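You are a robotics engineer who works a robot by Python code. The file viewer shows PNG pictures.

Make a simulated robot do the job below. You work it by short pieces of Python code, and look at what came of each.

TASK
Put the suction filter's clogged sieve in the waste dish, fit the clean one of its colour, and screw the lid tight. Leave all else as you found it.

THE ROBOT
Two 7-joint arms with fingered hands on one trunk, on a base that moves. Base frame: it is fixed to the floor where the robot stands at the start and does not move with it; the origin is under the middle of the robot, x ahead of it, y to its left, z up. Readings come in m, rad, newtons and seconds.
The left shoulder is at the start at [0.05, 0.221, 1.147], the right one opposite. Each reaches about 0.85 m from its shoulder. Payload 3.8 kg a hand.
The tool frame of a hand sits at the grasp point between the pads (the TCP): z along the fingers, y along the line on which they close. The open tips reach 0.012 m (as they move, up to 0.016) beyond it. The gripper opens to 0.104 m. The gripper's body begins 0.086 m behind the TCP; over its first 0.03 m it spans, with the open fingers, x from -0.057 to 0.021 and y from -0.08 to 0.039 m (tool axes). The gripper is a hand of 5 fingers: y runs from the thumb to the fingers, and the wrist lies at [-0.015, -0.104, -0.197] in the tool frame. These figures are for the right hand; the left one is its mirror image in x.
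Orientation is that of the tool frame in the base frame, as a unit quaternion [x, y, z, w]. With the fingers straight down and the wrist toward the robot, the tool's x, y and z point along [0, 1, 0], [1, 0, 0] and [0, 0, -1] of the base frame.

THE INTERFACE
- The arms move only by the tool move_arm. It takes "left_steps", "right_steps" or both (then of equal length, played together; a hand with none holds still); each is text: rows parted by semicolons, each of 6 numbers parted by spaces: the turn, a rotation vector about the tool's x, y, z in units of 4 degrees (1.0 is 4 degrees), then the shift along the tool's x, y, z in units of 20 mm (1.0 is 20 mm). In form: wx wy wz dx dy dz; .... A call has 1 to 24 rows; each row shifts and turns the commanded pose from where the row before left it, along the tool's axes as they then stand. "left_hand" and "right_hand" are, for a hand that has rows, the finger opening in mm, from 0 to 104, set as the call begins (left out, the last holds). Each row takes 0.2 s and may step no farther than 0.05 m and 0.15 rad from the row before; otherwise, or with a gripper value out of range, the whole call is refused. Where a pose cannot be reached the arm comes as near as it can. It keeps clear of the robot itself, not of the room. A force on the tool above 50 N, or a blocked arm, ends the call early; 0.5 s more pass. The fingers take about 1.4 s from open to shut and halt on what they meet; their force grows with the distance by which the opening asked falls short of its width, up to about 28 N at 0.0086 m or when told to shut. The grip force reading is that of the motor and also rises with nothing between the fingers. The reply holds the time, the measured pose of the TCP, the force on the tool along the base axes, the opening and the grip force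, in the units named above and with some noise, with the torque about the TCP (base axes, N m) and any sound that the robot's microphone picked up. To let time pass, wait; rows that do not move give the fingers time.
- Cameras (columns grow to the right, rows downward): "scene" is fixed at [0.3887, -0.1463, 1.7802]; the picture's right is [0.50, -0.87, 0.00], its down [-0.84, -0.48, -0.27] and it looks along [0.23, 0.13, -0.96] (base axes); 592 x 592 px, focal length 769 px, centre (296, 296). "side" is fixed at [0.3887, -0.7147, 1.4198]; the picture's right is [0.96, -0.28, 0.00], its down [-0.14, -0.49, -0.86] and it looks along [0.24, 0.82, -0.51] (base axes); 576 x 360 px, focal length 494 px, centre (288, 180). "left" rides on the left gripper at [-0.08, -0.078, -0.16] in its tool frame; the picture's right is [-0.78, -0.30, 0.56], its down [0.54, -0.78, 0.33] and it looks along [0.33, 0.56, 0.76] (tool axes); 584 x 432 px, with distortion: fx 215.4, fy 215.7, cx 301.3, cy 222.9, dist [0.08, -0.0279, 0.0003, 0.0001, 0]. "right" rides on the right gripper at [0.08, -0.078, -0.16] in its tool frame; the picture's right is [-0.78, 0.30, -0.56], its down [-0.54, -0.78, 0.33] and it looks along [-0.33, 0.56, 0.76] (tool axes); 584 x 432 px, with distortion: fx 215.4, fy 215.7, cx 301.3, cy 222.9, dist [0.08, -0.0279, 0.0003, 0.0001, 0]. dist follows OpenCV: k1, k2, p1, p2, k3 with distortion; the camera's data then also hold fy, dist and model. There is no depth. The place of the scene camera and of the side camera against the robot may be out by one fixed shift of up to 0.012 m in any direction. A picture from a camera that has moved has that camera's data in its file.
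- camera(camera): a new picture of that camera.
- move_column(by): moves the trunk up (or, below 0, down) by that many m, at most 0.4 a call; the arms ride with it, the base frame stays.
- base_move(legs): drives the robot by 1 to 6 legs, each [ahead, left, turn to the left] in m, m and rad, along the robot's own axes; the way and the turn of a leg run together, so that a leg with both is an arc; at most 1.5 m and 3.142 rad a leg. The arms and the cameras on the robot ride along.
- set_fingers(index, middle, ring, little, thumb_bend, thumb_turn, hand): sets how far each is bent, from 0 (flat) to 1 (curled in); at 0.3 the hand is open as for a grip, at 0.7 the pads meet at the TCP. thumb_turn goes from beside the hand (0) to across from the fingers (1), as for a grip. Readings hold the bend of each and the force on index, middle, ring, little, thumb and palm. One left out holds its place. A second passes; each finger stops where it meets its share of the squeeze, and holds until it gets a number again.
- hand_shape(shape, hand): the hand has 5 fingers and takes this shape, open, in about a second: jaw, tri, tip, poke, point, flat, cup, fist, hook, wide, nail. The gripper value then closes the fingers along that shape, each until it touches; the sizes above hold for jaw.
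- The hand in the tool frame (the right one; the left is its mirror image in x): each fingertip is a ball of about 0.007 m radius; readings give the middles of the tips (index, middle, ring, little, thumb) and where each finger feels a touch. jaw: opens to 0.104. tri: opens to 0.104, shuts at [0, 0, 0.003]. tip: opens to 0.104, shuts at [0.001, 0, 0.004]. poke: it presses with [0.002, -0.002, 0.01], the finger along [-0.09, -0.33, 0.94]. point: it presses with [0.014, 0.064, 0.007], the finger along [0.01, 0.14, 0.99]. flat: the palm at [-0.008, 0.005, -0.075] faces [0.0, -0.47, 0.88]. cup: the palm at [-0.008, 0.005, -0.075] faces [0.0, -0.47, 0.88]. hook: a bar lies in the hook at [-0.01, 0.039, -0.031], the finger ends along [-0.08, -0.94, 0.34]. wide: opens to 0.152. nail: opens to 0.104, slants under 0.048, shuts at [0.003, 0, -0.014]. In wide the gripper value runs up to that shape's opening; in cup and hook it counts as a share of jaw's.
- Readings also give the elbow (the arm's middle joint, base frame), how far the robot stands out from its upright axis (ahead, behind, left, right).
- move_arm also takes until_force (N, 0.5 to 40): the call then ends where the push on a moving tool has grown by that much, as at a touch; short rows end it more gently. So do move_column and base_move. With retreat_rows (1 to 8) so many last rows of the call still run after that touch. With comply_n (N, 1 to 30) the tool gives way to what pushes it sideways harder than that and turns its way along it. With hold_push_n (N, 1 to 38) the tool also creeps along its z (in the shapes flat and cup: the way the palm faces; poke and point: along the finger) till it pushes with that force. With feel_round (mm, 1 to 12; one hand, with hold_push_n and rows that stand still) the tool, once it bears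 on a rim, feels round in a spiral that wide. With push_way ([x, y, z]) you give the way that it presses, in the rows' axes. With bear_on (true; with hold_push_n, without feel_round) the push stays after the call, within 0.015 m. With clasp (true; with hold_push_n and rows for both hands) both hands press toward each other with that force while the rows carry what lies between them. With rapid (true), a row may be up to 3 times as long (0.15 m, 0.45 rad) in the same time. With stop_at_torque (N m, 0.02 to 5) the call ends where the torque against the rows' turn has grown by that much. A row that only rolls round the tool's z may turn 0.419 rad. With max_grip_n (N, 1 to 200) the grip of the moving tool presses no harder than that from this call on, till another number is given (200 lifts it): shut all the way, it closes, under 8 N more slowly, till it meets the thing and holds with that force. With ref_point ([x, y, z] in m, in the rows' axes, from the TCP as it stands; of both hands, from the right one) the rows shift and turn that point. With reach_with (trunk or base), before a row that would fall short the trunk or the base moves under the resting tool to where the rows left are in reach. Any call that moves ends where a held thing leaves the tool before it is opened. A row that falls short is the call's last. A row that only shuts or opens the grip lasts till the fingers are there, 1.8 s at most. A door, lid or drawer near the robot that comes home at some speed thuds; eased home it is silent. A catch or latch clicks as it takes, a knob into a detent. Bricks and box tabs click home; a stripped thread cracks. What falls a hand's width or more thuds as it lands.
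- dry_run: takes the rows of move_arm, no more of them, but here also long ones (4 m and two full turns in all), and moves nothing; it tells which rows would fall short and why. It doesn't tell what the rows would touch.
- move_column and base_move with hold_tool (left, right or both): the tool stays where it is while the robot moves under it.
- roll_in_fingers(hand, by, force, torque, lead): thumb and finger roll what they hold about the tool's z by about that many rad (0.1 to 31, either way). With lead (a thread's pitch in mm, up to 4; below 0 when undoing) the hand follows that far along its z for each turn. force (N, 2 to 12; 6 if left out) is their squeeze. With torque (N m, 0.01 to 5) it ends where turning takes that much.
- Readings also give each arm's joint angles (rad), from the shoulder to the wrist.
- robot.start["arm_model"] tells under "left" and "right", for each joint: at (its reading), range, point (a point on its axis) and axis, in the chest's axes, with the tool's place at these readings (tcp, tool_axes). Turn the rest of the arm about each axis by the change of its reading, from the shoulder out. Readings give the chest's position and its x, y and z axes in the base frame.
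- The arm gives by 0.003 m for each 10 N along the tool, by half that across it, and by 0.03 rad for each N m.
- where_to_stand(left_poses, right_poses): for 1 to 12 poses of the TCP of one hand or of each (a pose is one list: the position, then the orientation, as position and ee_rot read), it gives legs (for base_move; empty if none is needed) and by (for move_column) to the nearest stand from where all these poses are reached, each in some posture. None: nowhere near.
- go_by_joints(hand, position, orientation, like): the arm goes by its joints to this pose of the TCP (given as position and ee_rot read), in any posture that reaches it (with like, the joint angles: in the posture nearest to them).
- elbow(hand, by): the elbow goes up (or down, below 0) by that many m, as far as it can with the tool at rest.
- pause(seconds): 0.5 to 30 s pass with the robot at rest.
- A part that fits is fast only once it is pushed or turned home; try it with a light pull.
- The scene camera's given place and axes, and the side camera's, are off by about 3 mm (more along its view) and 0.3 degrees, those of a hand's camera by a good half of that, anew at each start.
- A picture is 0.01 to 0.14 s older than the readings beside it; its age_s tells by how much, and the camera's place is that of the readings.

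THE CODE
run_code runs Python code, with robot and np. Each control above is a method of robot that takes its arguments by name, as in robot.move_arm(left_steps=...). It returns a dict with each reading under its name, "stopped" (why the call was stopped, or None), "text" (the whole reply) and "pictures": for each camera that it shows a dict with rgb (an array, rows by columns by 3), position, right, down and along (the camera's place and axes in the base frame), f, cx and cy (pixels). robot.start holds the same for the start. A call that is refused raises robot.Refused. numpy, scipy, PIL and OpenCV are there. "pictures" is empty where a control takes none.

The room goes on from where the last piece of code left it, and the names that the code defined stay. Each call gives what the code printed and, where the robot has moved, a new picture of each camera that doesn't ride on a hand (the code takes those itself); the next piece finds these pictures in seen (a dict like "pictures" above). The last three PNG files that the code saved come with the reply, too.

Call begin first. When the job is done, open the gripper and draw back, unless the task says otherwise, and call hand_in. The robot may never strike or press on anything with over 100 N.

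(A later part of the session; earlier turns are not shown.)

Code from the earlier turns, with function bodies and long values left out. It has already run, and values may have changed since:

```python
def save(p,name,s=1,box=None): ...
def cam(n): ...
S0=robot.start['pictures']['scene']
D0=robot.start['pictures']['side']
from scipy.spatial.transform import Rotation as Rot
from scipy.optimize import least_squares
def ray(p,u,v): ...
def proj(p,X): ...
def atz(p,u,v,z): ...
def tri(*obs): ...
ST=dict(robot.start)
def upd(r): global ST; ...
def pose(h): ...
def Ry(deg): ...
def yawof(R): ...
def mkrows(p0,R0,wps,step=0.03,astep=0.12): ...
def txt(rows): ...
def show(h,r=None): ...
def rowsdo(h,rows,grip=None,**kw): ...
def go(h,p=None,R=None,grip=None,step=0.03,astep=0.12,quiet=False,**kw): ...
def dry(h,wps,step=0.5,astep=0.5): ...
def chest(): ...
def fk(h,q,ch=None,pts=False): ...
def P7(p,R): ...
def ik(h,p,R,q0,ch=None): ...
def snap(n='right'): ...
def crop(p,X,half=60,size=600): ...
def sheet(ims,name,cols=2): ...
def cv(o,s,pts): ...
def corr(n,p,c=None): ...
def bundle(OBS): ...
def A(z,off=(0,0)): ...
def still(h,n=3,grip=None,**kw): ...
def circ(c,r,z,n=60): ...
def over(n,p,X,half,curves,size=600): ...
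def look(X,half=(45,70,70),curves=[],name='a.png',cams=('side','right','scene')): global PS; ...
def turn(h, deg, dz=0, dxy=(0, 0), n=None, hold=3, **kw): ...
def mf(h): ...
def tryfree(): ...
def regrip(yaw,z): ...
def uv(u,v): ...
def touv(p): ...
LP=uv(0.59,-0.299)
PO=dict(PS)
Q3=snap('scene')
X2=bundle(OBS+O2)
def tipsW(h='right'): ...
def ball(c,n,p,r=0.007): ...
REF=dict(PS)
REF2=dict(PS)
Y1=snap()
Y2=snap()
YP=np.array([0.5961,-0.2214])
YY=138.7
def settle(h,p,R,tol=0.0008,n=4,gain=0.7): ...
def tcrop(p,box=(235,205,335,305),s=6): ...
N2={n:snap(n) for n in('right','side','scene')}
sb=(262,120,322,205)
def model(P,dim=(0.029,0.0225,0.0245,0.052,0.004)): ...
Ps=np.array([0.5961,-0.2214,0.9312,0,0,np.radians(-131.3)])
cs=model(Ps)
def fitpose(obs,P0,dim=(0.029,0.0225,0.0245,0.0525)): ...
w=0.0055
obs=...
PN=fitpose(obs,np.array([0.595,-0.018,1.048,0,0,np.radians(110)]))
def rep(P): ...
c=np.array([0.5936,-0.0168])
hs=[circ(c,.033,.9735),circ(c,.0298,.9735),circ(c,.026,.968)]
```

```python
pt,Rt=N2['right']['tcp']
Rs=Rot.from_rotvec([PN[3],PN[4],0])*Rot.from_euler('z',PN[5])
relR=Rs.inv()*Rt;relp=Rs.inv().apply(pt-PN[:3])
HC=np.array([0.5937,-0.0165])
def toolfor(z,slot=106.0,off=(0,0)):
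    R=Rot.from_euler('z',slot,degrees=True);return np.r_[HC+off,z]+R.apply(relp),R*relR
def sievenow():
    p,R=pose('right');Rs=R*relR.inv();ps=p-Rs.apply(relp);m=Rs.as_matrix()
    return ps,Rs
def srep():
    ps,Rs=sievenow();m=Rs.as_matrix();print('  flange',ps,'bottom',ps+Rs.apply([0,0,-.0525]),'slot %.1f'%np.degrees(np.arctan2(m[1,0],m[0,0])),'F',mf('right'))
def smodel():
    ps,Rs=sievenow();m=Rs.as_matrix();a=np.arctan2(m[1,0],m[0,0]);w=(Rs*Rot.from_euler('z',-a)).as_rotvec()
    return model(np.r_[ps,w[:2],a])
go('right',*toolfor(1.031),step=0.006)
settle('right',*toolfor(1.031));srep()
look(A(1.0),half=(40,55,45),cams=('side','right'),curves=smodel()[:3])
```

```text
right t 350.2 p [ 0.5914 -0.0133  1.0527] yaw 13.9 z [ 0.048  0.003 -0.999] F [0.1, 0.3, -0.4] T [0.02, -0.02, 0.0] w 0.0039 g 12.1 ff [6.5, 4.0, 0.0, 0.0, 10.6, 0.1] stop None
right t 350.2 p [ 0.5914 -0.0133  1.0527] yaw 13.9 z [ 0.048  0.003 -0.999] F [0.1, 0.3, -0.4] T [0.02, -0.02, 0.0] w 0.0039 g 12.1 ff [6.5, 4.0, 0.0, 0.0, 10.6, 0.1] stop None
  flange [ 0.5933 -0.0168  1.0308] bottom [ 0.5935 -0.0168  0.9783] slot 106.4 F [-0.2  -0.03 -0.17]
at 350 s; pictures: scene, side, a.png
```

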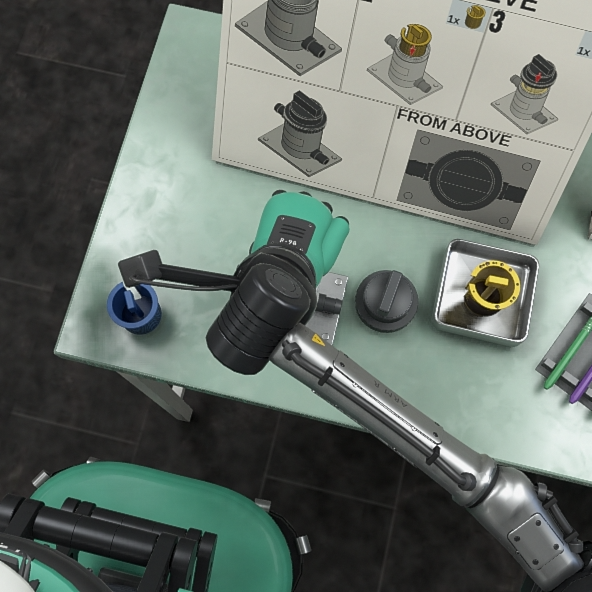

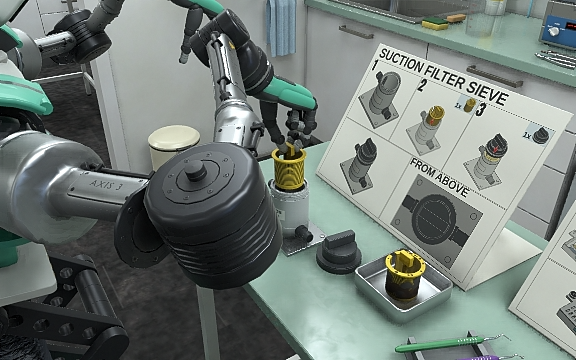

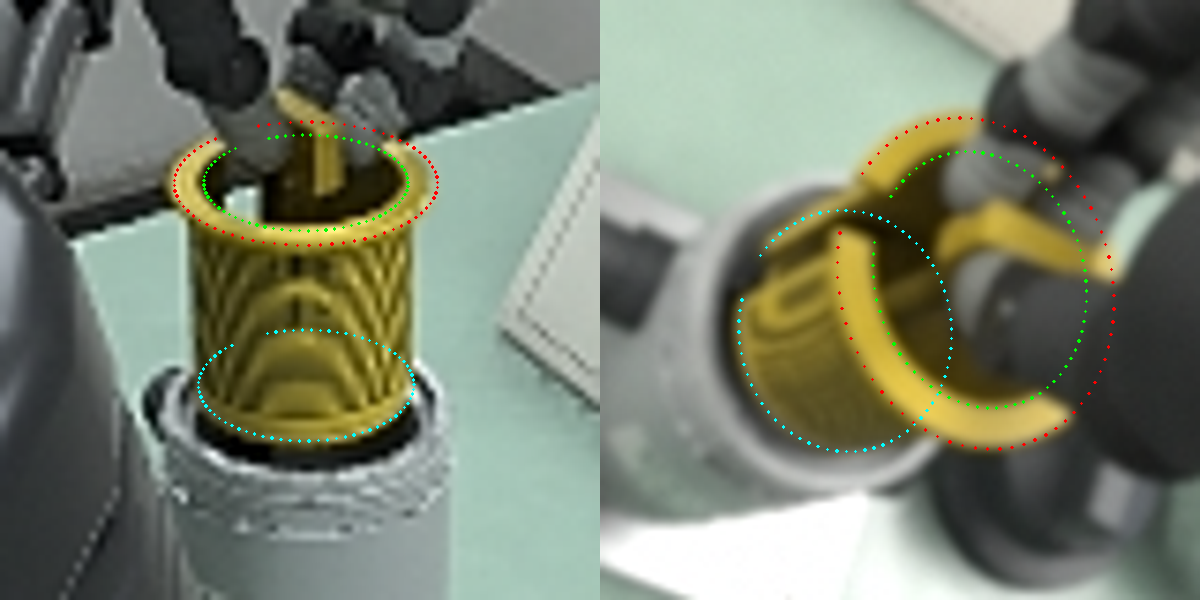

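```python
for dz in (-0.008,-0.008,-0.008):
    turn('right',0,dz,n=5,hold=0,until_force=2.0);srep()
    if ST['stopped']:break
look(A(0.99),half=(40,55,45),cams=('side','right'))
```

```text
right t 351.5 p [ 0.5921 -0.0124  1.0453] yaw 13.9 z [ 0.046  0.004 -0.999] F [-0.6, 0.1, -0.6] T [0.02, -0.01, -0.01] w 0.0032 g 11.8 ff [5.8, 4.5, 0.1, 0.0, 10.2, 0.1] stop None
  flange [ 0.594  -0.0159  1.0234] bottom [ 0.594  -0.0158  0.9709] slot 106.4 F [-0.2  -0.03 -0.17]
right t 352.8 p [ 0.5907 -0.0121  1.0359] yaw 13.9 z [ 0.045  0.005 -0.999] F [-0.6, -0.1, 0.3] T [0.03, -0.01, -0.01] w 0.0032 g 12.2 ff [6.0, 4.3, 0.0, 0.0, 10.1, 0.0] stop None
  flange [ 0.5925 -0.0156  1.014 ] bottom [ 0.5925 -0.0154  0.9615] slot 106.4 F [-0.2  -0.03 -0.17]
right t 354.3 p [ 0.591  -0.0126  1.0279] yaw 13.9 z [ 0.046  0.004 -0.999] F [0.2, -0.1, -0.8] T [0.0, 0.0, 0.01] w 0.0037 g 12.7 ff [6.1, 4.5, 0.0, 0.0, 10.6, 0.0] stop None
  flange [ 0.5929 -0.0161  1.006 ] bottom [ 0.5929 -0.016   0.9535] slot 106.4 F [-0.2  -0.03 -0.17]
at 354 s; pictures: scene, side, a.png
```

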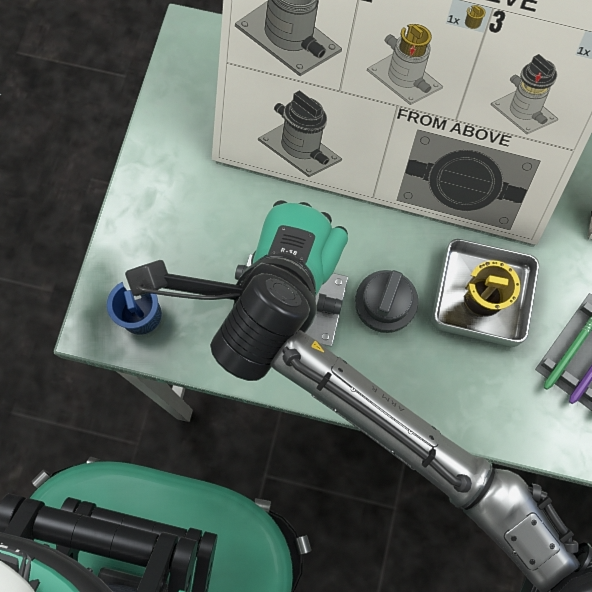

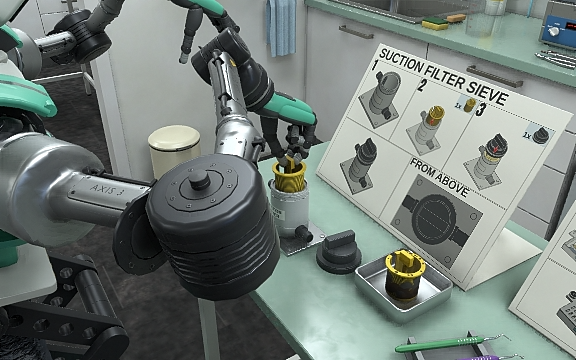

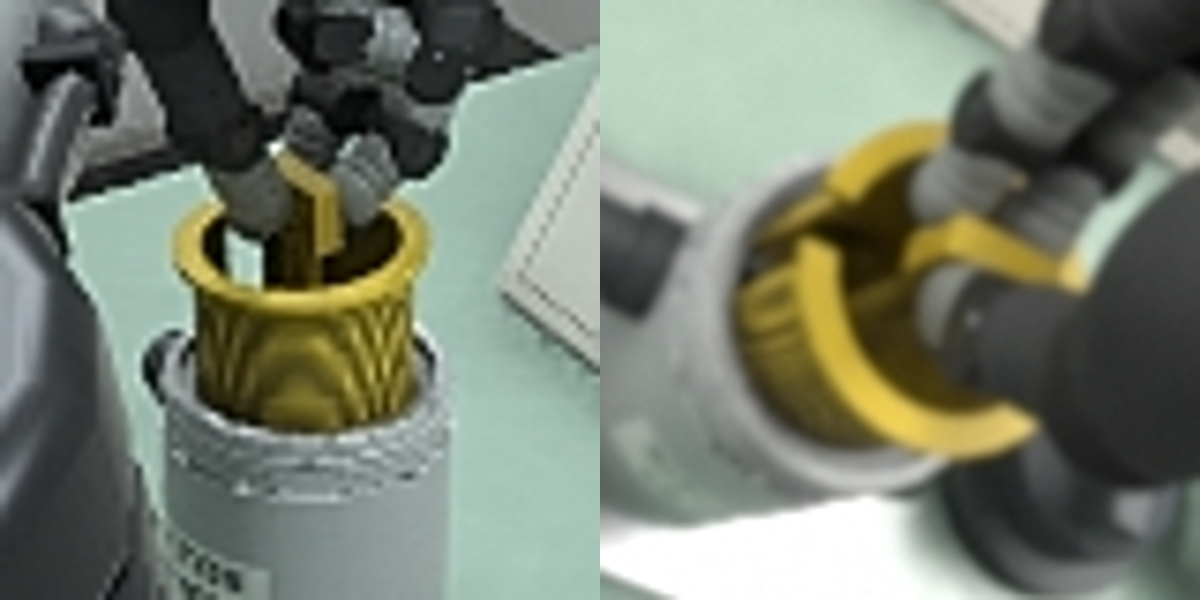

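```python
turn('right',0,-0.012,(0.0007,-0.0003),n=6,hold=0,until_force=2.5);srep()
for dz in (-0.012,-0.008,-0.008):
    if ST['stopped']:break
    turn('right',0,dz,n=6,hold=0,until_force=2.5);srep()
still('right',3);srep()
look(A(0.98),half=(35,45,45),cams=('side','right'))
```

```text
right t 355.9 p [ 0.5937 -0.0145  1.016 ] yaw 13.9 z [ 0.045  0.005 -0.999] F [0.3, -0.5, 0.3] T [0.0, 0.01, -0.04] w 0.0048 g 11.6 ff [6.2, 4.5, 0.1, 0.0, 10.7, 0.0] stop None
  flange [ 0.5955 -0.018   0.9941] bottom [ 0.5955 -0.0178  0.9416] slot 106.4 F [-0.2  -0.03 -0.17]
right t 357.5 p [ 0.5919 -0.0143  1.0049] yaw 13.9 z [ 0.045  0.005 -0.999] F [-0.1, 0.5, -1.5] T [0.02, -0.01, -0.03] w 0.0048 g 12.3 ff [6.4, 4.2, 0.0, 0.0, 10.4, 0.1] stop None
  flange [ 0.5937 -0.0178  0.983 ] bottom [ 0.5937 -0.0176  0.9305] slot 106.4 F [-0.2  -0.03 -0.17]
right t 359.2 p [ 0.5912 -0.0139  0.9968] yaw 13.8 z [ 0.046  0.004 -0.999] F [0.4, 0.0, 0.7] T [0.0, 0.0, -0.01] w 0.0044 g 12.0 ff [7.0, 4.0, 0.1, 0.0, 10.1, 0.0] stop None
  flange [ 0.5931 -0.0174  0.9749] bottom [ 0.5931 -0.0173  0.9224] slot 106.3 F [-0.2  -0.03 -0.17]
right t 360.9 p [ 0.5924 -0.0143  0.9929] yaw 13.9 z [ 0.046  0.004 -0.999] F [1.4, 0.8, 1.9] T [0.0, -0.02, -0.02] w 0.0031 g 11.9 ff [7.8, 4.6, 0.1, 0.0, 10.2, 0.1] stop stopped in row 6 (right hand): the force on the tool changed by as much as was asked; the commanded pose now lies on the row's line, as far along as the tool got
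  flange [ 0.5943 -0.0178  0.971 ] bottom [ 0.5943 -0.0177  0.9185] slot 106.4 F [-0.2  -0.03 -0.17]
  flange [ 0.5942 -0.0179  0.9709] bottom [ 0.5942 -0.0178  0.9184] slot 106.4 F [1.42 0.52 1.36]
at 362 s; pictures: scene, side, a.png
```

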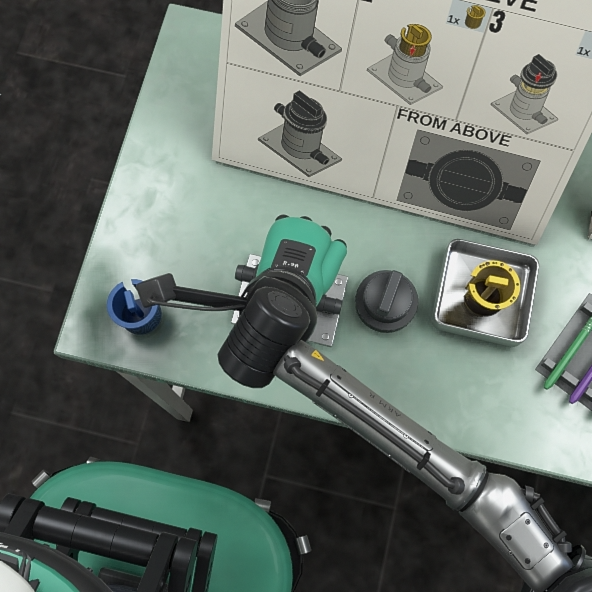

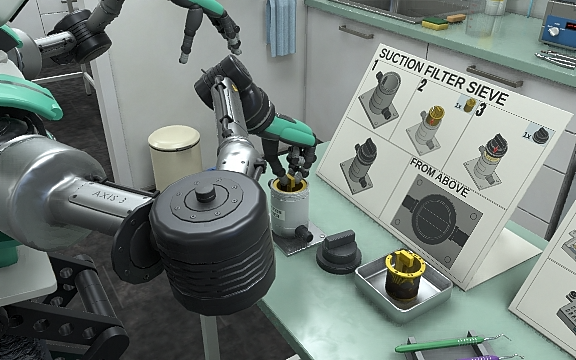

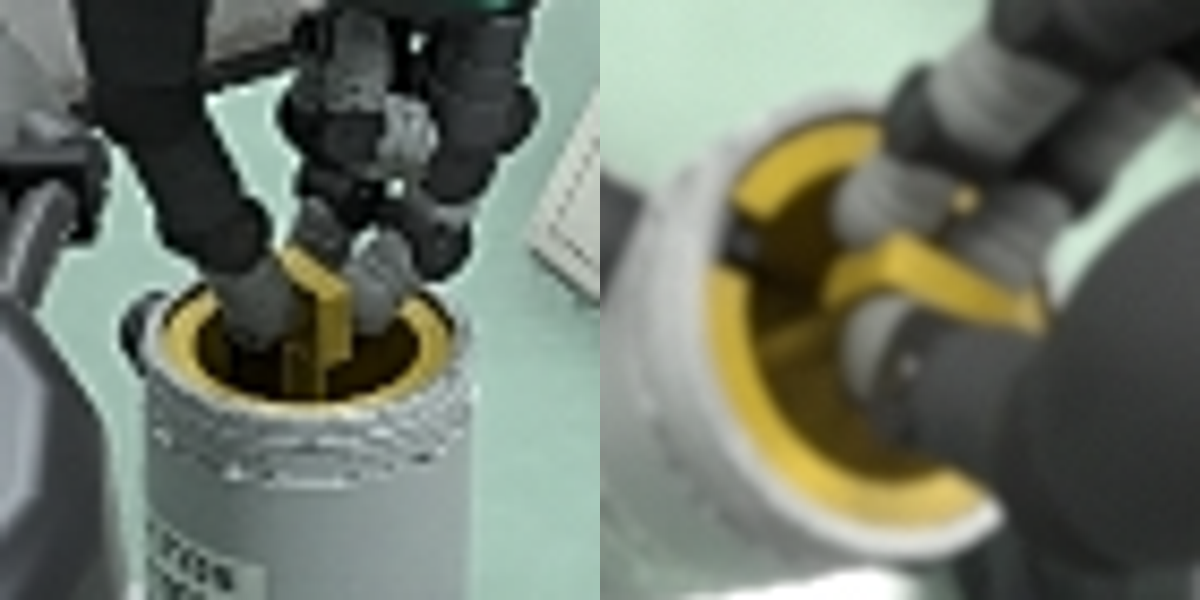

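```python
turn('right',0,-0.0015,hold=3);srep()
turn('right',0,0.0008,hold=2)
still('right',4,16);show('right')
turn('right',0,0.03,n=5,hold=0,until_force=3)
go('right',np.r_[LP,1.075],Ry(16))
robot.pause(seconds=.5)
N3={n:snap(n) for n in('right','side','scene')}
sheet([over('side',PO['side'],A(.98),25,[]),over('side',N3['side'],A(.98),25,[]),over('right',PO['right'],A(.98),50,[]),over('right',N3['right'],A(.98),50,[])],'a.png')
```

```text
right t 362.8 p [ 0.5922 -0.0145  0.9926] yaw 13.9 z [ 0.046  0.004 -0.999] F [2.5, 1.6, 2.3] T [0.01, 0.0, -0.02] w 0.0038 g 12.0 ff [7.9, 4.7, 0.0, 0.0, 10.6, 0.0] stop None
  flange [ 0.5941 -0.018   0.9707] bottom [ 0.5941 -0.0179  0.9182] slot 106.4 F [1.76 0.66 3.  ]
right t 363.6 p [ 0.5921 -0.0141  0.9927] yaw 13.8 z [ 0.044  0.004 -0.999] F [2.4, 0.6, 1.1] T [0.09, 0.0, -0.04] w 0.0038 g 12.4 ff [7.7, 4.5, 0.1, 0.0, 10.3, 0.0] stop None
right t 365.6 p [ 0.5918 -0.0136  0.9913] yaw 13.9 z [ 0.044  0.001 -0.999] F [0.1, -0.2, 0.1] T [-0.01, 0.01, 0.0] w 0.0152 g 0.0 ff [0.0, 0.0, 0.0, 0.0, 0.0, 0.1] stop None
right t 367.3 p [ 0.5919 -0.0149  1.0214] yaw 13.9 z [ 0.044  0.001 -0.999] F [0.2, 0.1, 0.6] T [0.01, -0.04, -0.03] w 0.0152 g 0.0 ff [0.0, 0.0, 0.0, 0.1, 0.0, 0.1] stop None
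right t 368.8 p [ 0.6499 -0.1233  1.0761] yaw 15.7 z [ 0.004  0.005 -1.   ] F [-0.7, 0.5, -0.5] T [-0.01, -0.02, 0.02] w 0.0152 g 0.0 ff [0.0, 0.1, 0.1, 0.0, 0.1, 0.1] stop None
at 369 s; pictures: scene, side, a.png
```

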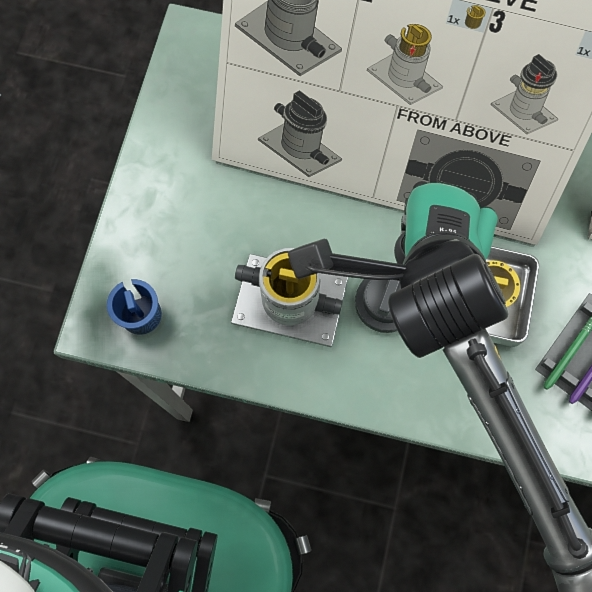

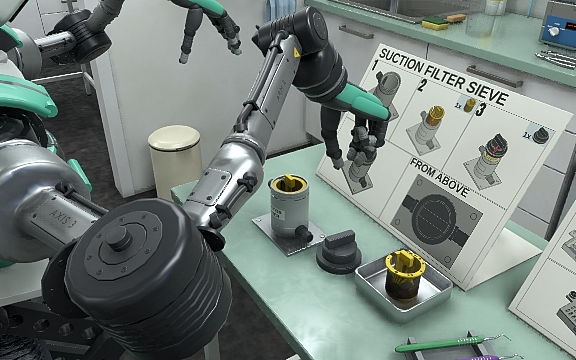

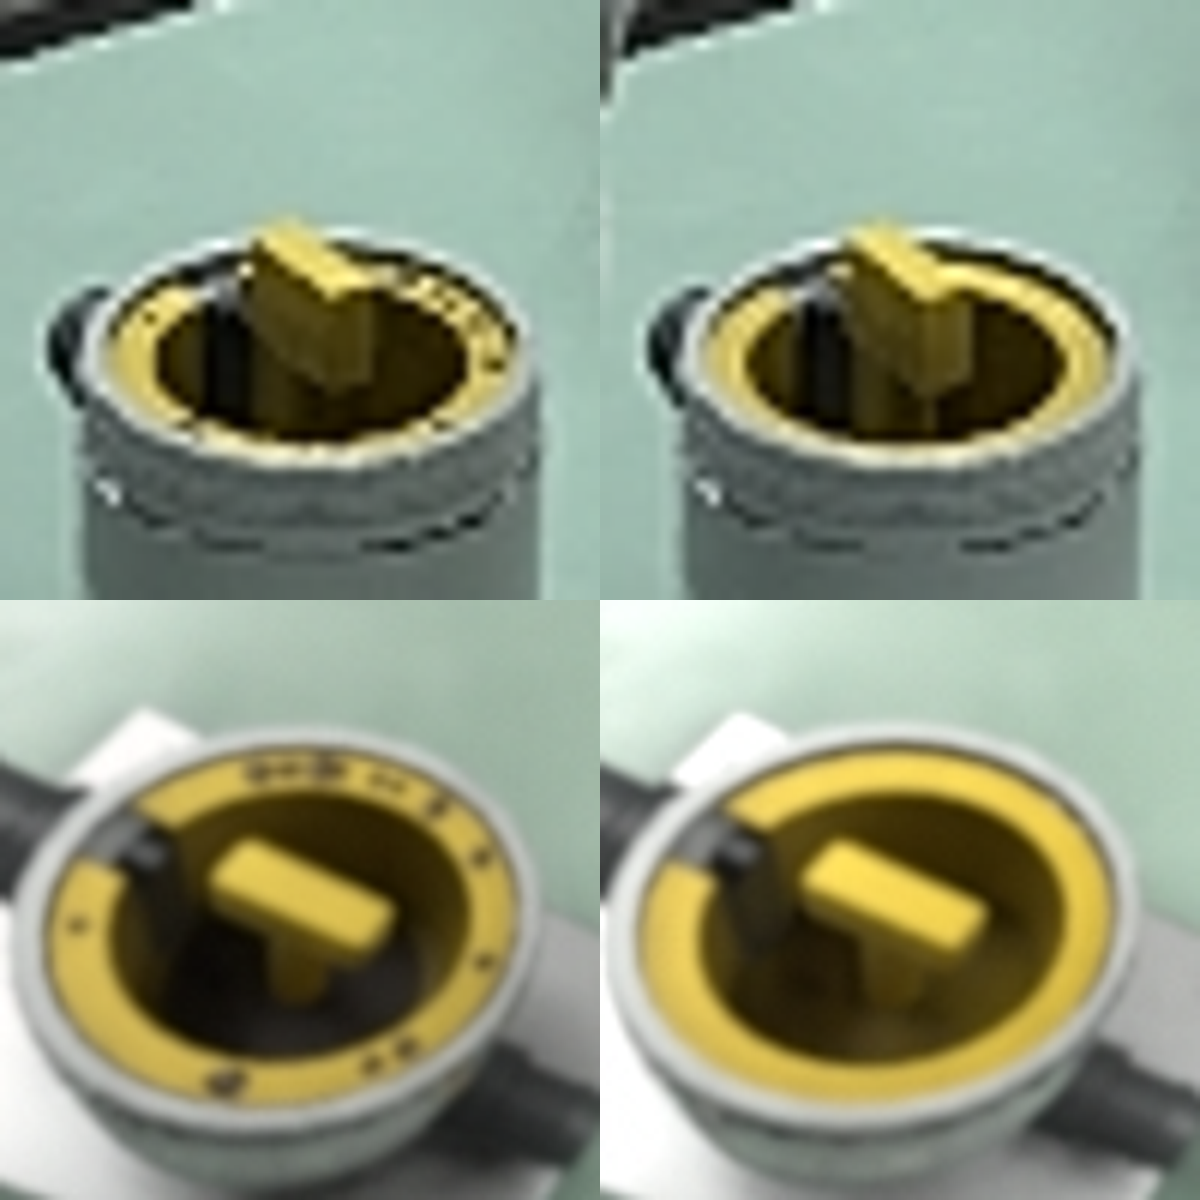

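```python
bt=np.mean([X2['b'+k] for k in('LN','RN','LF','RF')],0);print('bar top when shut',bt)
print(ST['right_elbow'])
go('right',np.r_[LP,0.985],Ry(16),grip=78);robot.pause(seconds=.5)
def lidm(c,zt): return [circ(c,.0285,zt-.020),circ(c,.037,zt-.0385),circ(c,.037,zt-.0535)]
K1=snap();K2=snap('side')
ims=[]
for n,p,h in (('right',K1,50),('scene',REF['scene'] if 'scene' in REF else N2['scene'],45),('side',K2,35),('scene',S0,45)):
    if p is S0: ims.append(over(n,p,A(.99),h,lidm(bt[:2],bt[2])));continue
    ims.append(over(n,p,np.r_[LP,.905],h,lidm(LP,0.930)));print(crop(corr(n,p),np.r_[LP,.905],h)[1])
sheet(ims,'a.png')
```

```text
bar top when shut [ 0.5936 -0.0169  1.0161]
[0.3657, -0.4165, 1.1682]
right t 370.8 p [ 0.6484 -0.1193  0.9845] yaw 16.1 z [-0.002  0.001 -1.   ] F [0.4, 0.8, 0.4] T [0.03, -0.01, 0.03] w 0.0796 g 0.0 ff [0.1, 0.0, 0.0, 0.1, 0.0, 0.0] stop None
(214, 224, 314, 324)
(345, 250, 435, 340)
(306, 211, 376, 281)
at 371 s; pictures: scene, side, a.png
```

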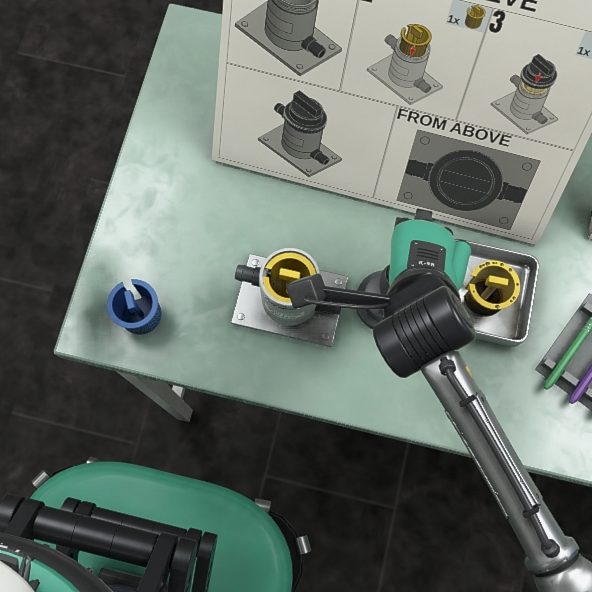

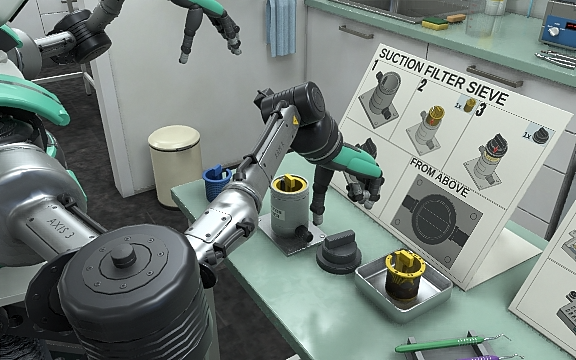

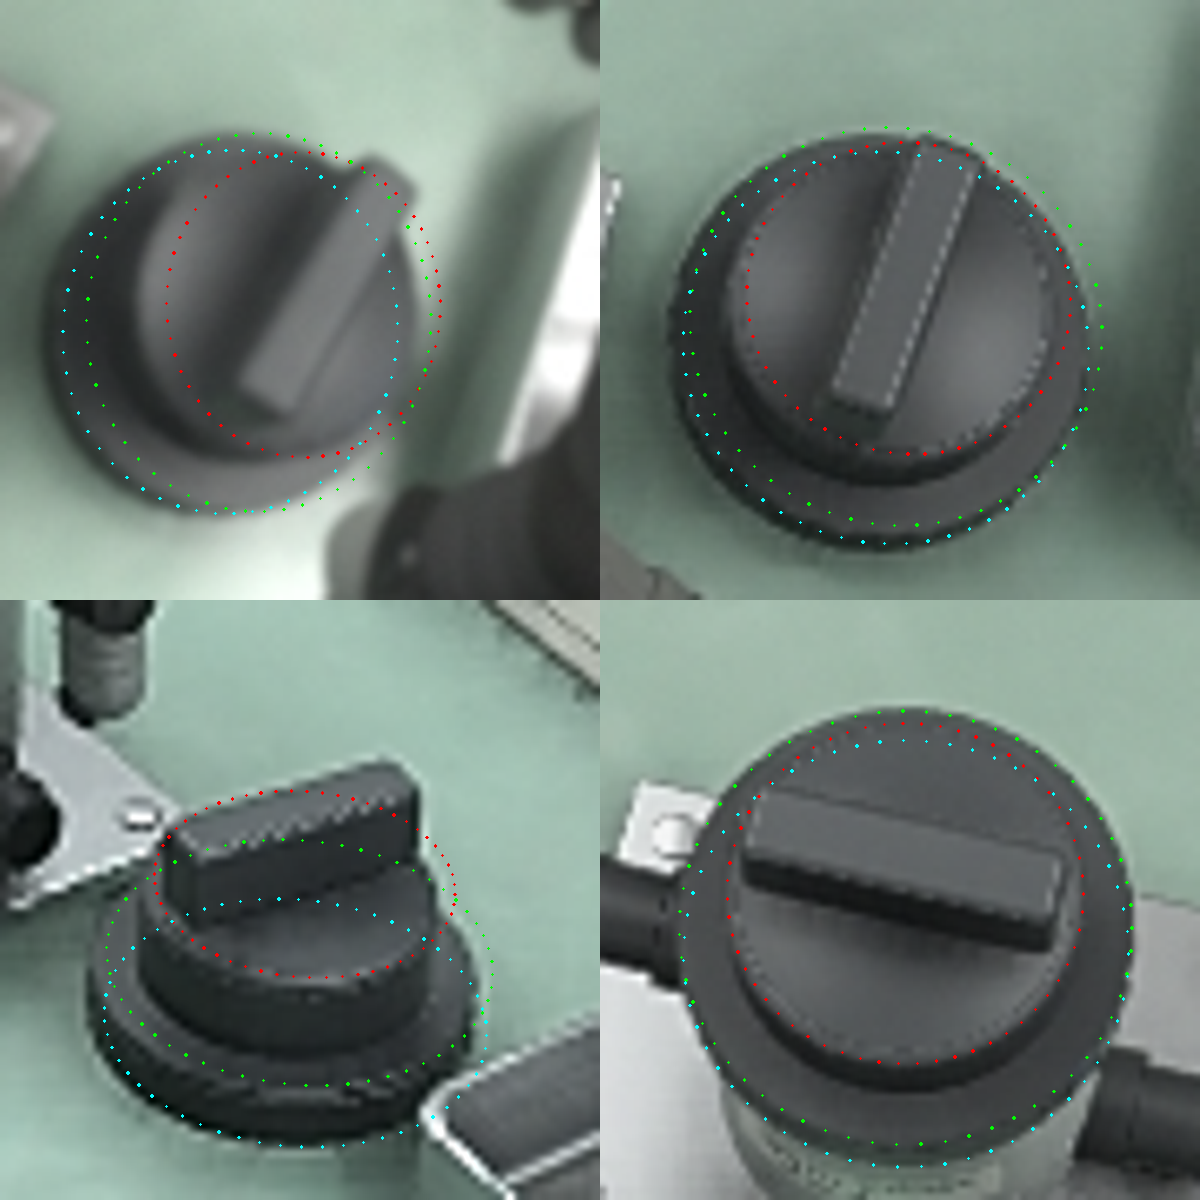

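```python
O4=[('right',K1,cv((214,224),6,dict(FL=(365,155),FR=(418,187),NL=(240,382),NR=(287,415)))),
('scene',N2['scene'],cv((345,250),600/90,dict(FL=(322,135),FR=(382,157),NL=(232,388),NR=(287,410)))),
('side',K2,cv((306,211),600/70,dict(NL=(165,228),NR=(195,260),FL=(385,160),FR=(418,188))))]
X4={k:tri(*[(corr(n,p),*ob[k]) for n,p,ob in O4]) for k in O4[0][2]}
print(X4)
LB=np.mean([v[0] for v in X4.values()],0);d=X4['FL'][0]+X4['FR'][0]-X4['NL'][0]-X4['NR'][0];BA=np.degrees(np.arctan2(d[1],d[0]));print(LB,BA)
GZ=LB[2]-0.0205
go('right',np.r_[LB[:2],0.945],Ry(BA+6))
settle('right',np.r_[LB[:2],0.935],Ry(BA+6))
turn('right',0,GZ-pose('right')[0][2],n=6,hold=0,until_force=3)
if not ST['stopped']: settle('right',np.r_[LB[:2],GZ],Ry(BA+6),n=2)
look(np.r_[LB[:2],.91],half=(45,60,45),cams=('side','right'))
```

```text
{'FL': (array([ 0.6717, -0.1089,  0.9252]), array([0.0009, 0.0015, 0.0007])), 'FR': (array([ 0.6735, -0.1203,  0.9267]), array([0.0007, 0.0008, 0.0007])), 'NL': (array([ 0.6238, -0.1171,  0.9257]), array([0.0005, 0.0009, 0.0009])), 'NR': (array([ 0.6256, -0.1273,  0.9252]), array([0.0004, 0.0005, 0.0005]))}
[ 0.6487 -0.1184  0.9257] 9.082774818974265
right t 372.1 p [ 0.6489 -0.1202  0.9452] yaw 15.1 z [-0.    -0.007 -1.   ] F [-0.4, -0.9, 0.1] T [0.01, 0.01, -0.02] w 0.0796 g 0.0 ff [0.0, 0.0, 0.0, 0.1, 0.0, 0.0] stop None
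right t 376.5 p [ 0.6491 -0.1187  0.9355] yaw 15.1 z [-0.004 -0.005 -1.   ] F [0.0, -0.3, -0.4] T [0.0, -0.01, 0.0] w 0.0796 g 0.1 ff [0.1, 0.0, 0.0, 0.0, 0.1, 0.0] stop None
right t 378.3 p [ 0.6486 -0.1193  0.9046] yaw 15.0 z [-0.005 -0.006 -1.   ] F [0.4, 0.1, -0.1] T [-0.01, -0.02, 0.01] w 0.0796 g 0.1 ff [0.1, 0.1, 0.1, 0.0, 0.0, 0.1] stop None
right t 380.3 p [ 0.6491 -0.1183  0.9036] yaw 15.1 z [ 0.002 -0.001 -1.   ] F [1.0, -0.1, 0.0] T [0.01, 0.0, 0.01] w 0.0796 g 0.1 ff [0.0, 0.0, 0.0, 0.0, 0.1, 0.0] stop None
at 380 s; pictures: scene, side, a.png
```

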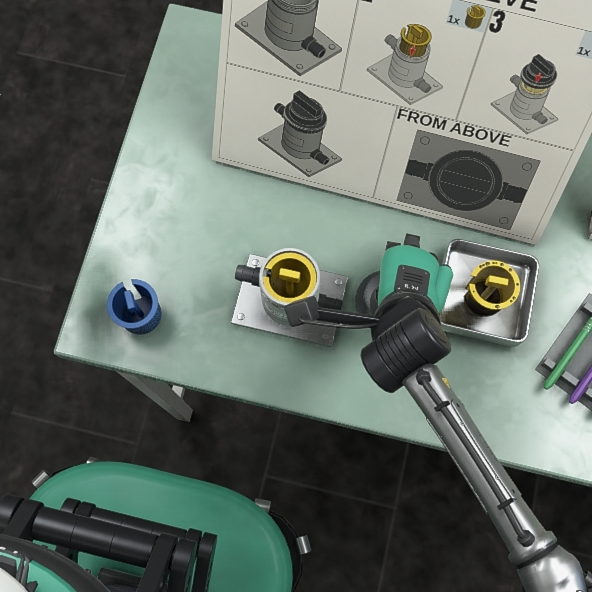

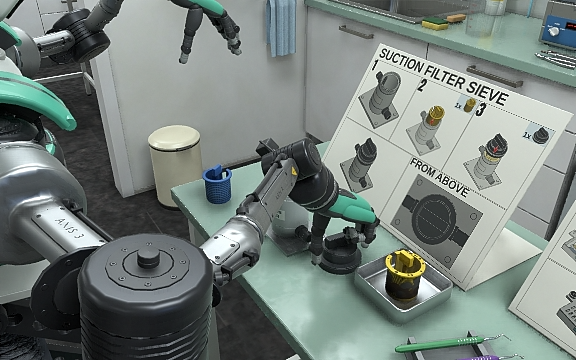

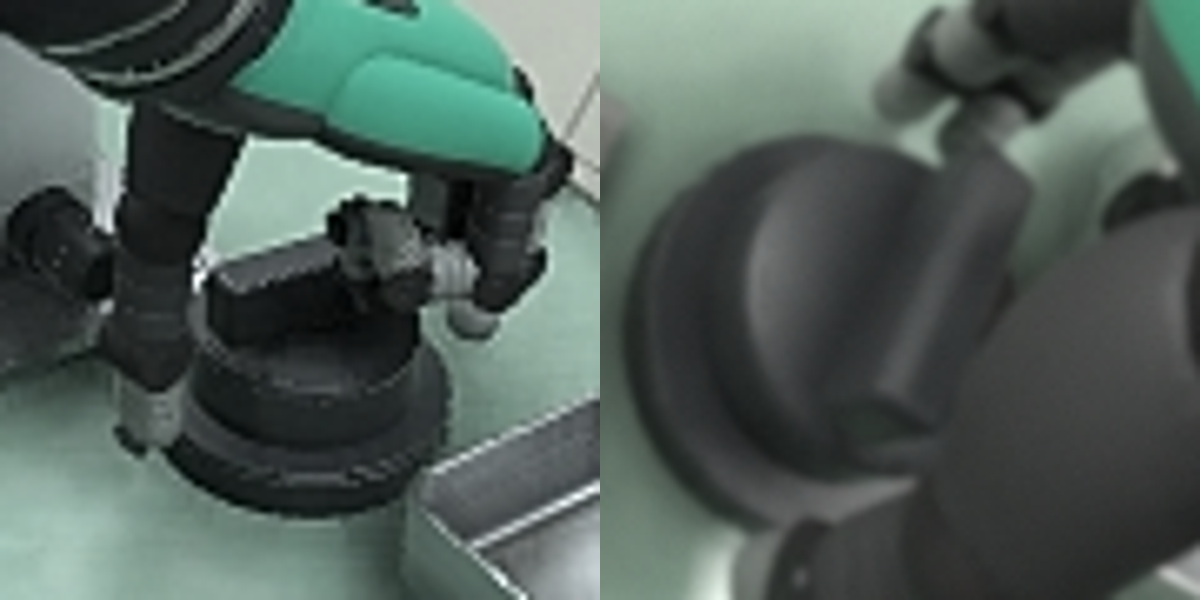

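```python
still('right',5,0,max_grip_n=16);still('right',3);show('right');print(mf('right'),ST['right_fingertips'],ST.get('right_touch'))
G0=pose('right');K3=snap()
turn('right',0,0.015,n=4,hold=0)
go('right',np.r_[LB[:2],1.06],Ry(15),step=0.015)
dry('right',[(A(1.06),Ry(15)),(A(1.06),Ry(90)),(A(1.06),Ry(175)),(A(1.0),Ry(175))]+[(A(1.0),Ry(a)) for a in (130,90,45,0,-30,-60)])
print(ST['right_elbow'])
K4=snap()
sheet([tcrop(K3,(230,195,350,315),5),tcrop(K4,(230,195,350,315),5)],'a.png')
```

```text
right t 383.3 p [ 0.6491 -0.1184  0.9037] yaw 15.1 z [ 0.003  0.    -1.   ] F [-0.2, -0.1, -0.2] T [-0.02, -0.02, -0.01] w 0.0512 g 15.8 ff [8.5, 6.6, 0.0, 0.0, 15.7, 0.0] stop None
[ 0.31 -0.11  0.45] [[0.0089, 0.0302, 0.0042], [-0.0087, 0.0329, 0.0037], [-0.0259, -0.006, -0.0627], [-0.0365, -0.0071, -0.0691], [0.0003, -0.0369, 0.0027]] [[0.005, 0.0314, 0.0109], [-0.0046, 0.0321, 0.0115], None, None, [-0.0002, -0.033, 0.0037]]
right t 384.6 p [ 0.6508 -0.1185  0.9213] yaw 15.1 z [ 0.002 -0.001 -1.   ] F [0.3, 0.8, 1.1] T [0.0, -0.01, 0.02] w 0.051 g 16.7 ff [8.5, 6.8, 0.0, 0.0, 15.5, 0.1] stop None
right t 387.0 p [ 0.6476 -0.1179  1.0596] yaw 15.1 z [ 0.002 -0.001 -1.   ] F [-0.1, -0.1, -0.5] T [0.01, 0.01, -0.01] w 0.0513 g 16.0 ff [8.7, 7.8, 0.0, 0.1, 15.4, 0.0] stop None
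every row is in reach
right fingertips at the last pose, as now bent (base frame): [[0.616, -0.038, 0.996], [0.602, -0.05, 0.996], [0.569, -0.025, 1.065], [0.559, -0.03, 1.07], [0.576, 0.016, 0.997]]
[0.3696, -0.4147, 1.1581]
at 387 s; pictures: scene, side, a.png
```

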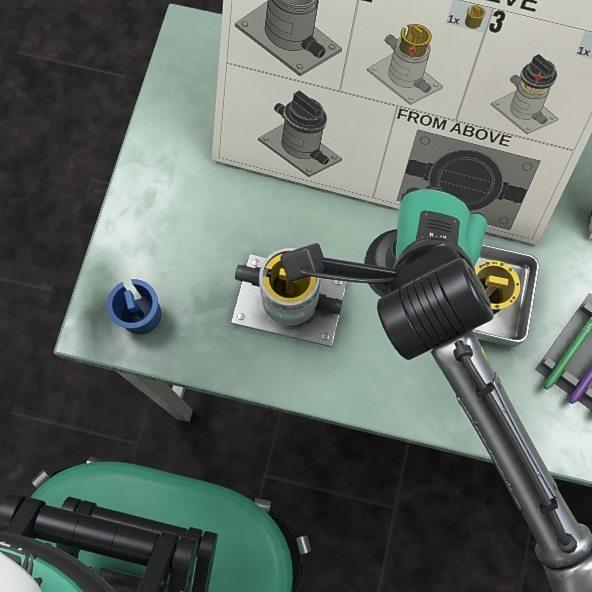

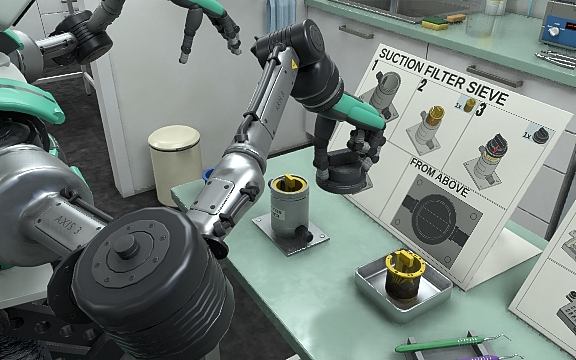

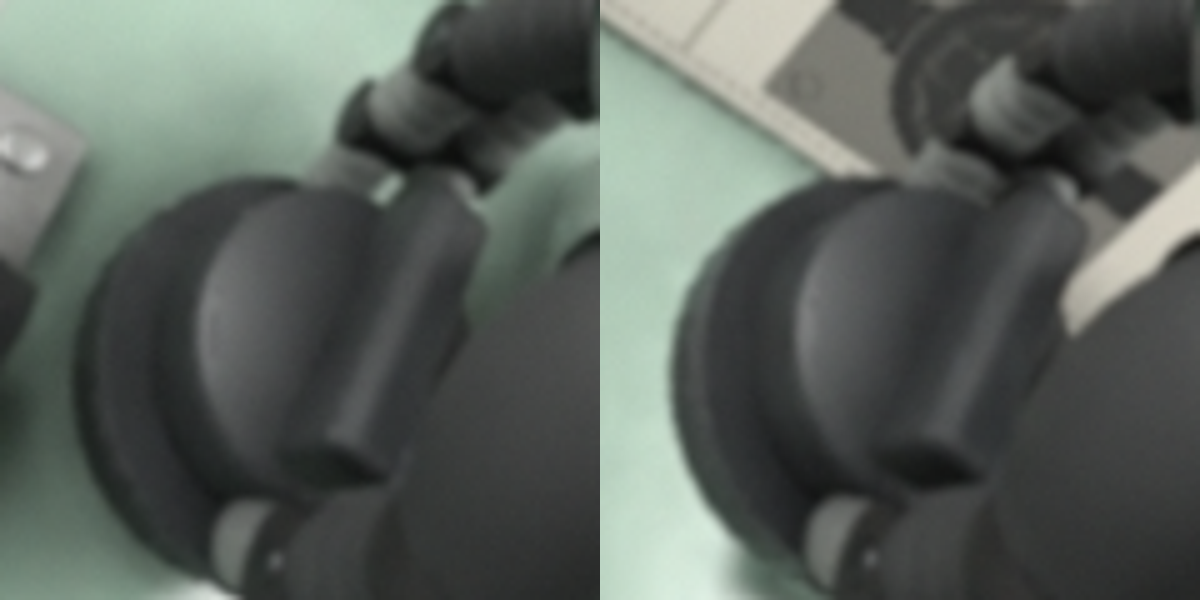

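```python
go('right',A(1.06),Ry(15),step=0.015)
go('right',A(1.06),Ry(95));go('right',A(1.06),Ry(175))
settle('right',A(1.04),Ry(175));print(ST['right_elbow'],ST['right_joint angles'],ST['right_fingertips'])
lrel=np.array([0,-0.0015,-0.022])
def lidnow(rel=None):
    p,R=pose('right');rel=lrel if rel is None else rel;t=np.linspace(0,2*np.pi,60)
    return [p+R.apply(rel+np.c_[r*np.cos(t),r*np.sin(t),np.full(60,z)]) for r,z in ((.0285,.020),(.037,.0385),(.037,.0515))]
look(A(1.01),half=(40,60,50),curves=lidnow())
```

```text
right t 389.1 p [ 0.5938 -0.0173  1.0606] yaw 15.1 z [-0.007  0.    -1.   ] F [0.6, 0.3, -0.3] T [0.01, -0.02, 0.02] w 0.051 g 15.4 ff [8.3, 8.2, 0.1, 0.0, 15.5, 0.1] stop None
right t 392.2 p [ 0.5939 -0.0164  1.0571] yaw 94.8 z [ 0.002  0.002 -1.   ] F [0.0, 0.1, -0.5] T [0.0, 0.03, 0.03] w 0.0473 g 15.9 ff [9.5, 5.1, 0.0, 0.0, 15.6, 0.0] stop None
right t 395.1 p [ 0.5954 -0.0152  1.0616] yaw 175.2 z [ 0.003 -0.003 -1.   ] F [0.9, -0.5, -0.1] T [0.06, 0.01, -0.01] w 0.0472 g 16.4 ff [9.8, 5.5, 0.0, 0.0, 15.3, 0.0] stop None
right t 399.7 p [ 0.5924 -0.0158  1.039 ] yaw 174.9 z [ 0.003 -0.    -1.   ] F [-0.5, -0.6, -1.2] T [0.02, 0.02, 0.01] w 0.0466 g 16.3 ff [10.1, 5.0, 0.0, 0.1, 15.3, 0.0] stop None
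[0.4874, -0.262, 1.1936] [1.911, 0.702, -1.607, 1.379, 2.307, -1.97, -1.927] [[0.0088, 0.0288, 0.0043], [-0.0069, 0.0289, 0.0038], [-0.0259, -0.0053, -0.0646], [-0.0368, -0.0059, -0.0699], [-0.0009, -0.0362, 0.0029]]
at 400 s; pictures: scene, side, a.png
```

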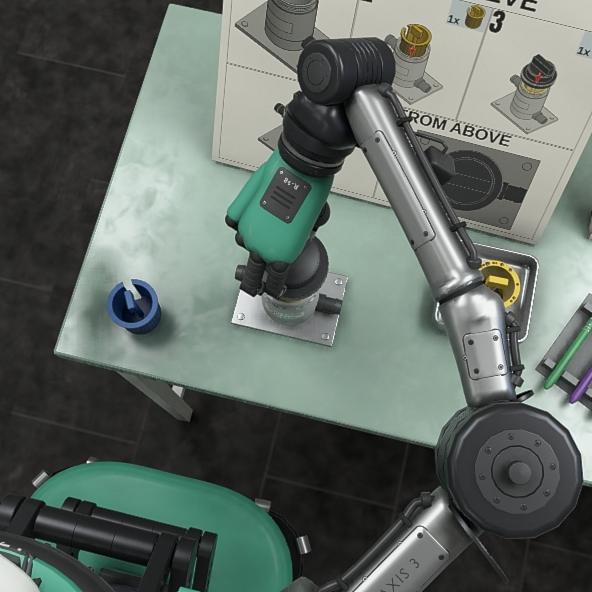

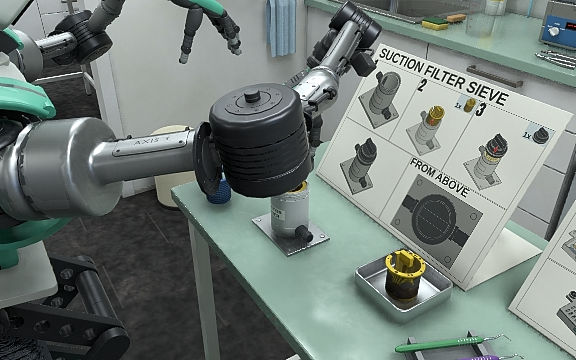

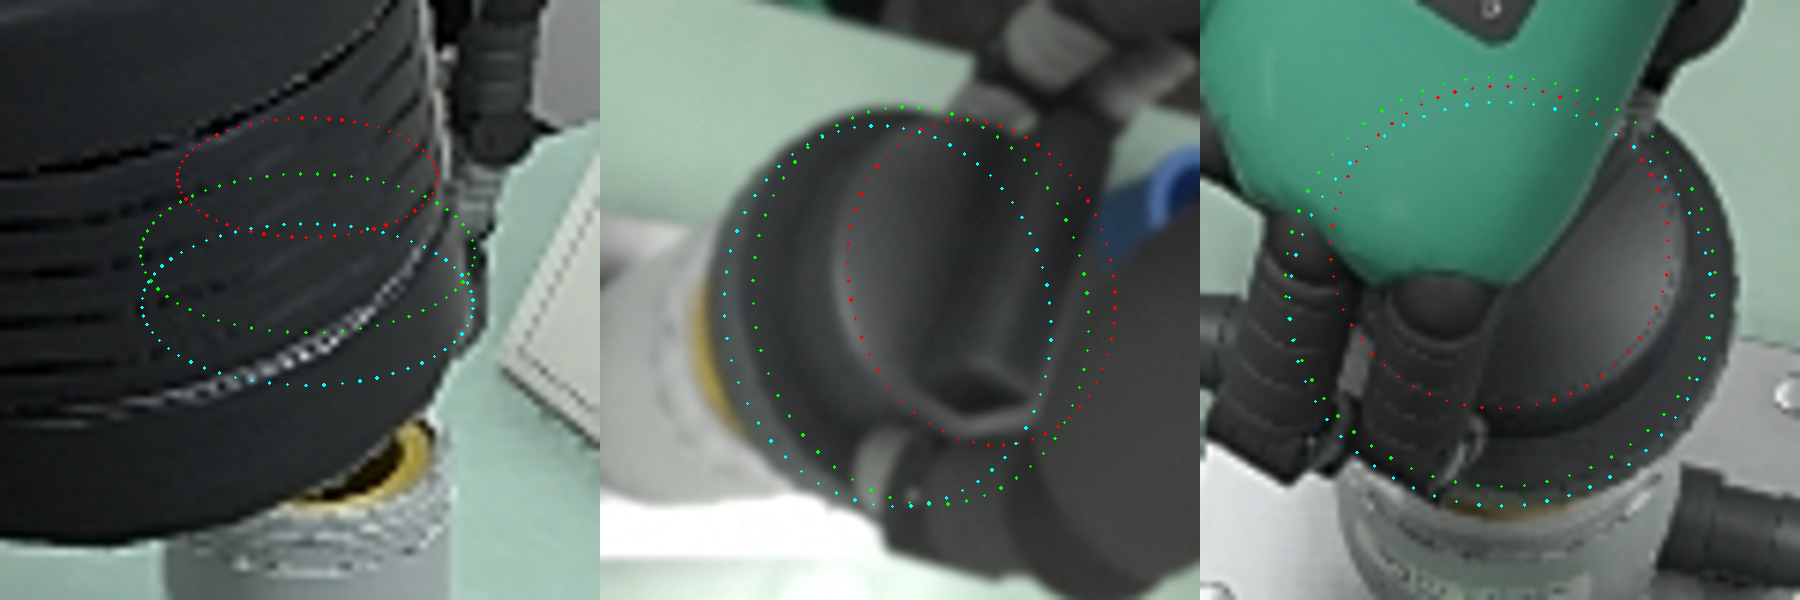

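```python
r=upd(robot.elbow(hand='right',by=0.08));print(ST['right_elbow'],ST['right_joint angles']);show('right')
settle('right',A(1.03),Ry(175));print(ST['right_fingertips'])
M={n:snap(n) for n in('right','side','scene')}
ims=[]
for n,h in (('right',60),('side',35),('scene',45)):
    im,b=crop(corr(n,M[n]),A(1.01),h,840);print(b);im.save(n+'_m.png')
```

```text
[0.4703, -0.2433, 1.2703] [2.281, 0.6, -2.182, 1.375, 2.615, -1.799, -2.154]
right t 401.1 p [ 0.593  -0.0155  1.0385] yaw 175.1 z [-0.006  0.    -1.   ] F [-0.5, 0.8, 0.2] T [0.01, 0.04, 0.0] w 0.0464 g 16.2 ff [10.0, 5.2, 0.0, 0.1, 15.3, 0.0] stop None
right t 406.0 p [ 0.5942 -0.0169  1.0302] yaw 175.1 z [ 0.001 -0.001 -1.   ] F [-0.1, -0.3, -1.1] T [0.01, -0.01, -0.04] w 0.0469 g 15.9 ff [10.3, 5.9, 0.0, 0.0, 15.3, 0.0] stop None
[[0.0071, 0.0291, 0.0044], [-0.0085, 0.0293, 0.0042], [-0.0259, -0.0053, -0.0646], [-0.0368, -0.0059, -0.0699], [-0.0015, -0.0347, 0.003]]
(231, 205, 351, 325)
(254, 130, 324, 200)
(244, 221, 334, 311)
at 406 s; pictures: scene, side, right_m.png, side_m.png, scene_m.png
```

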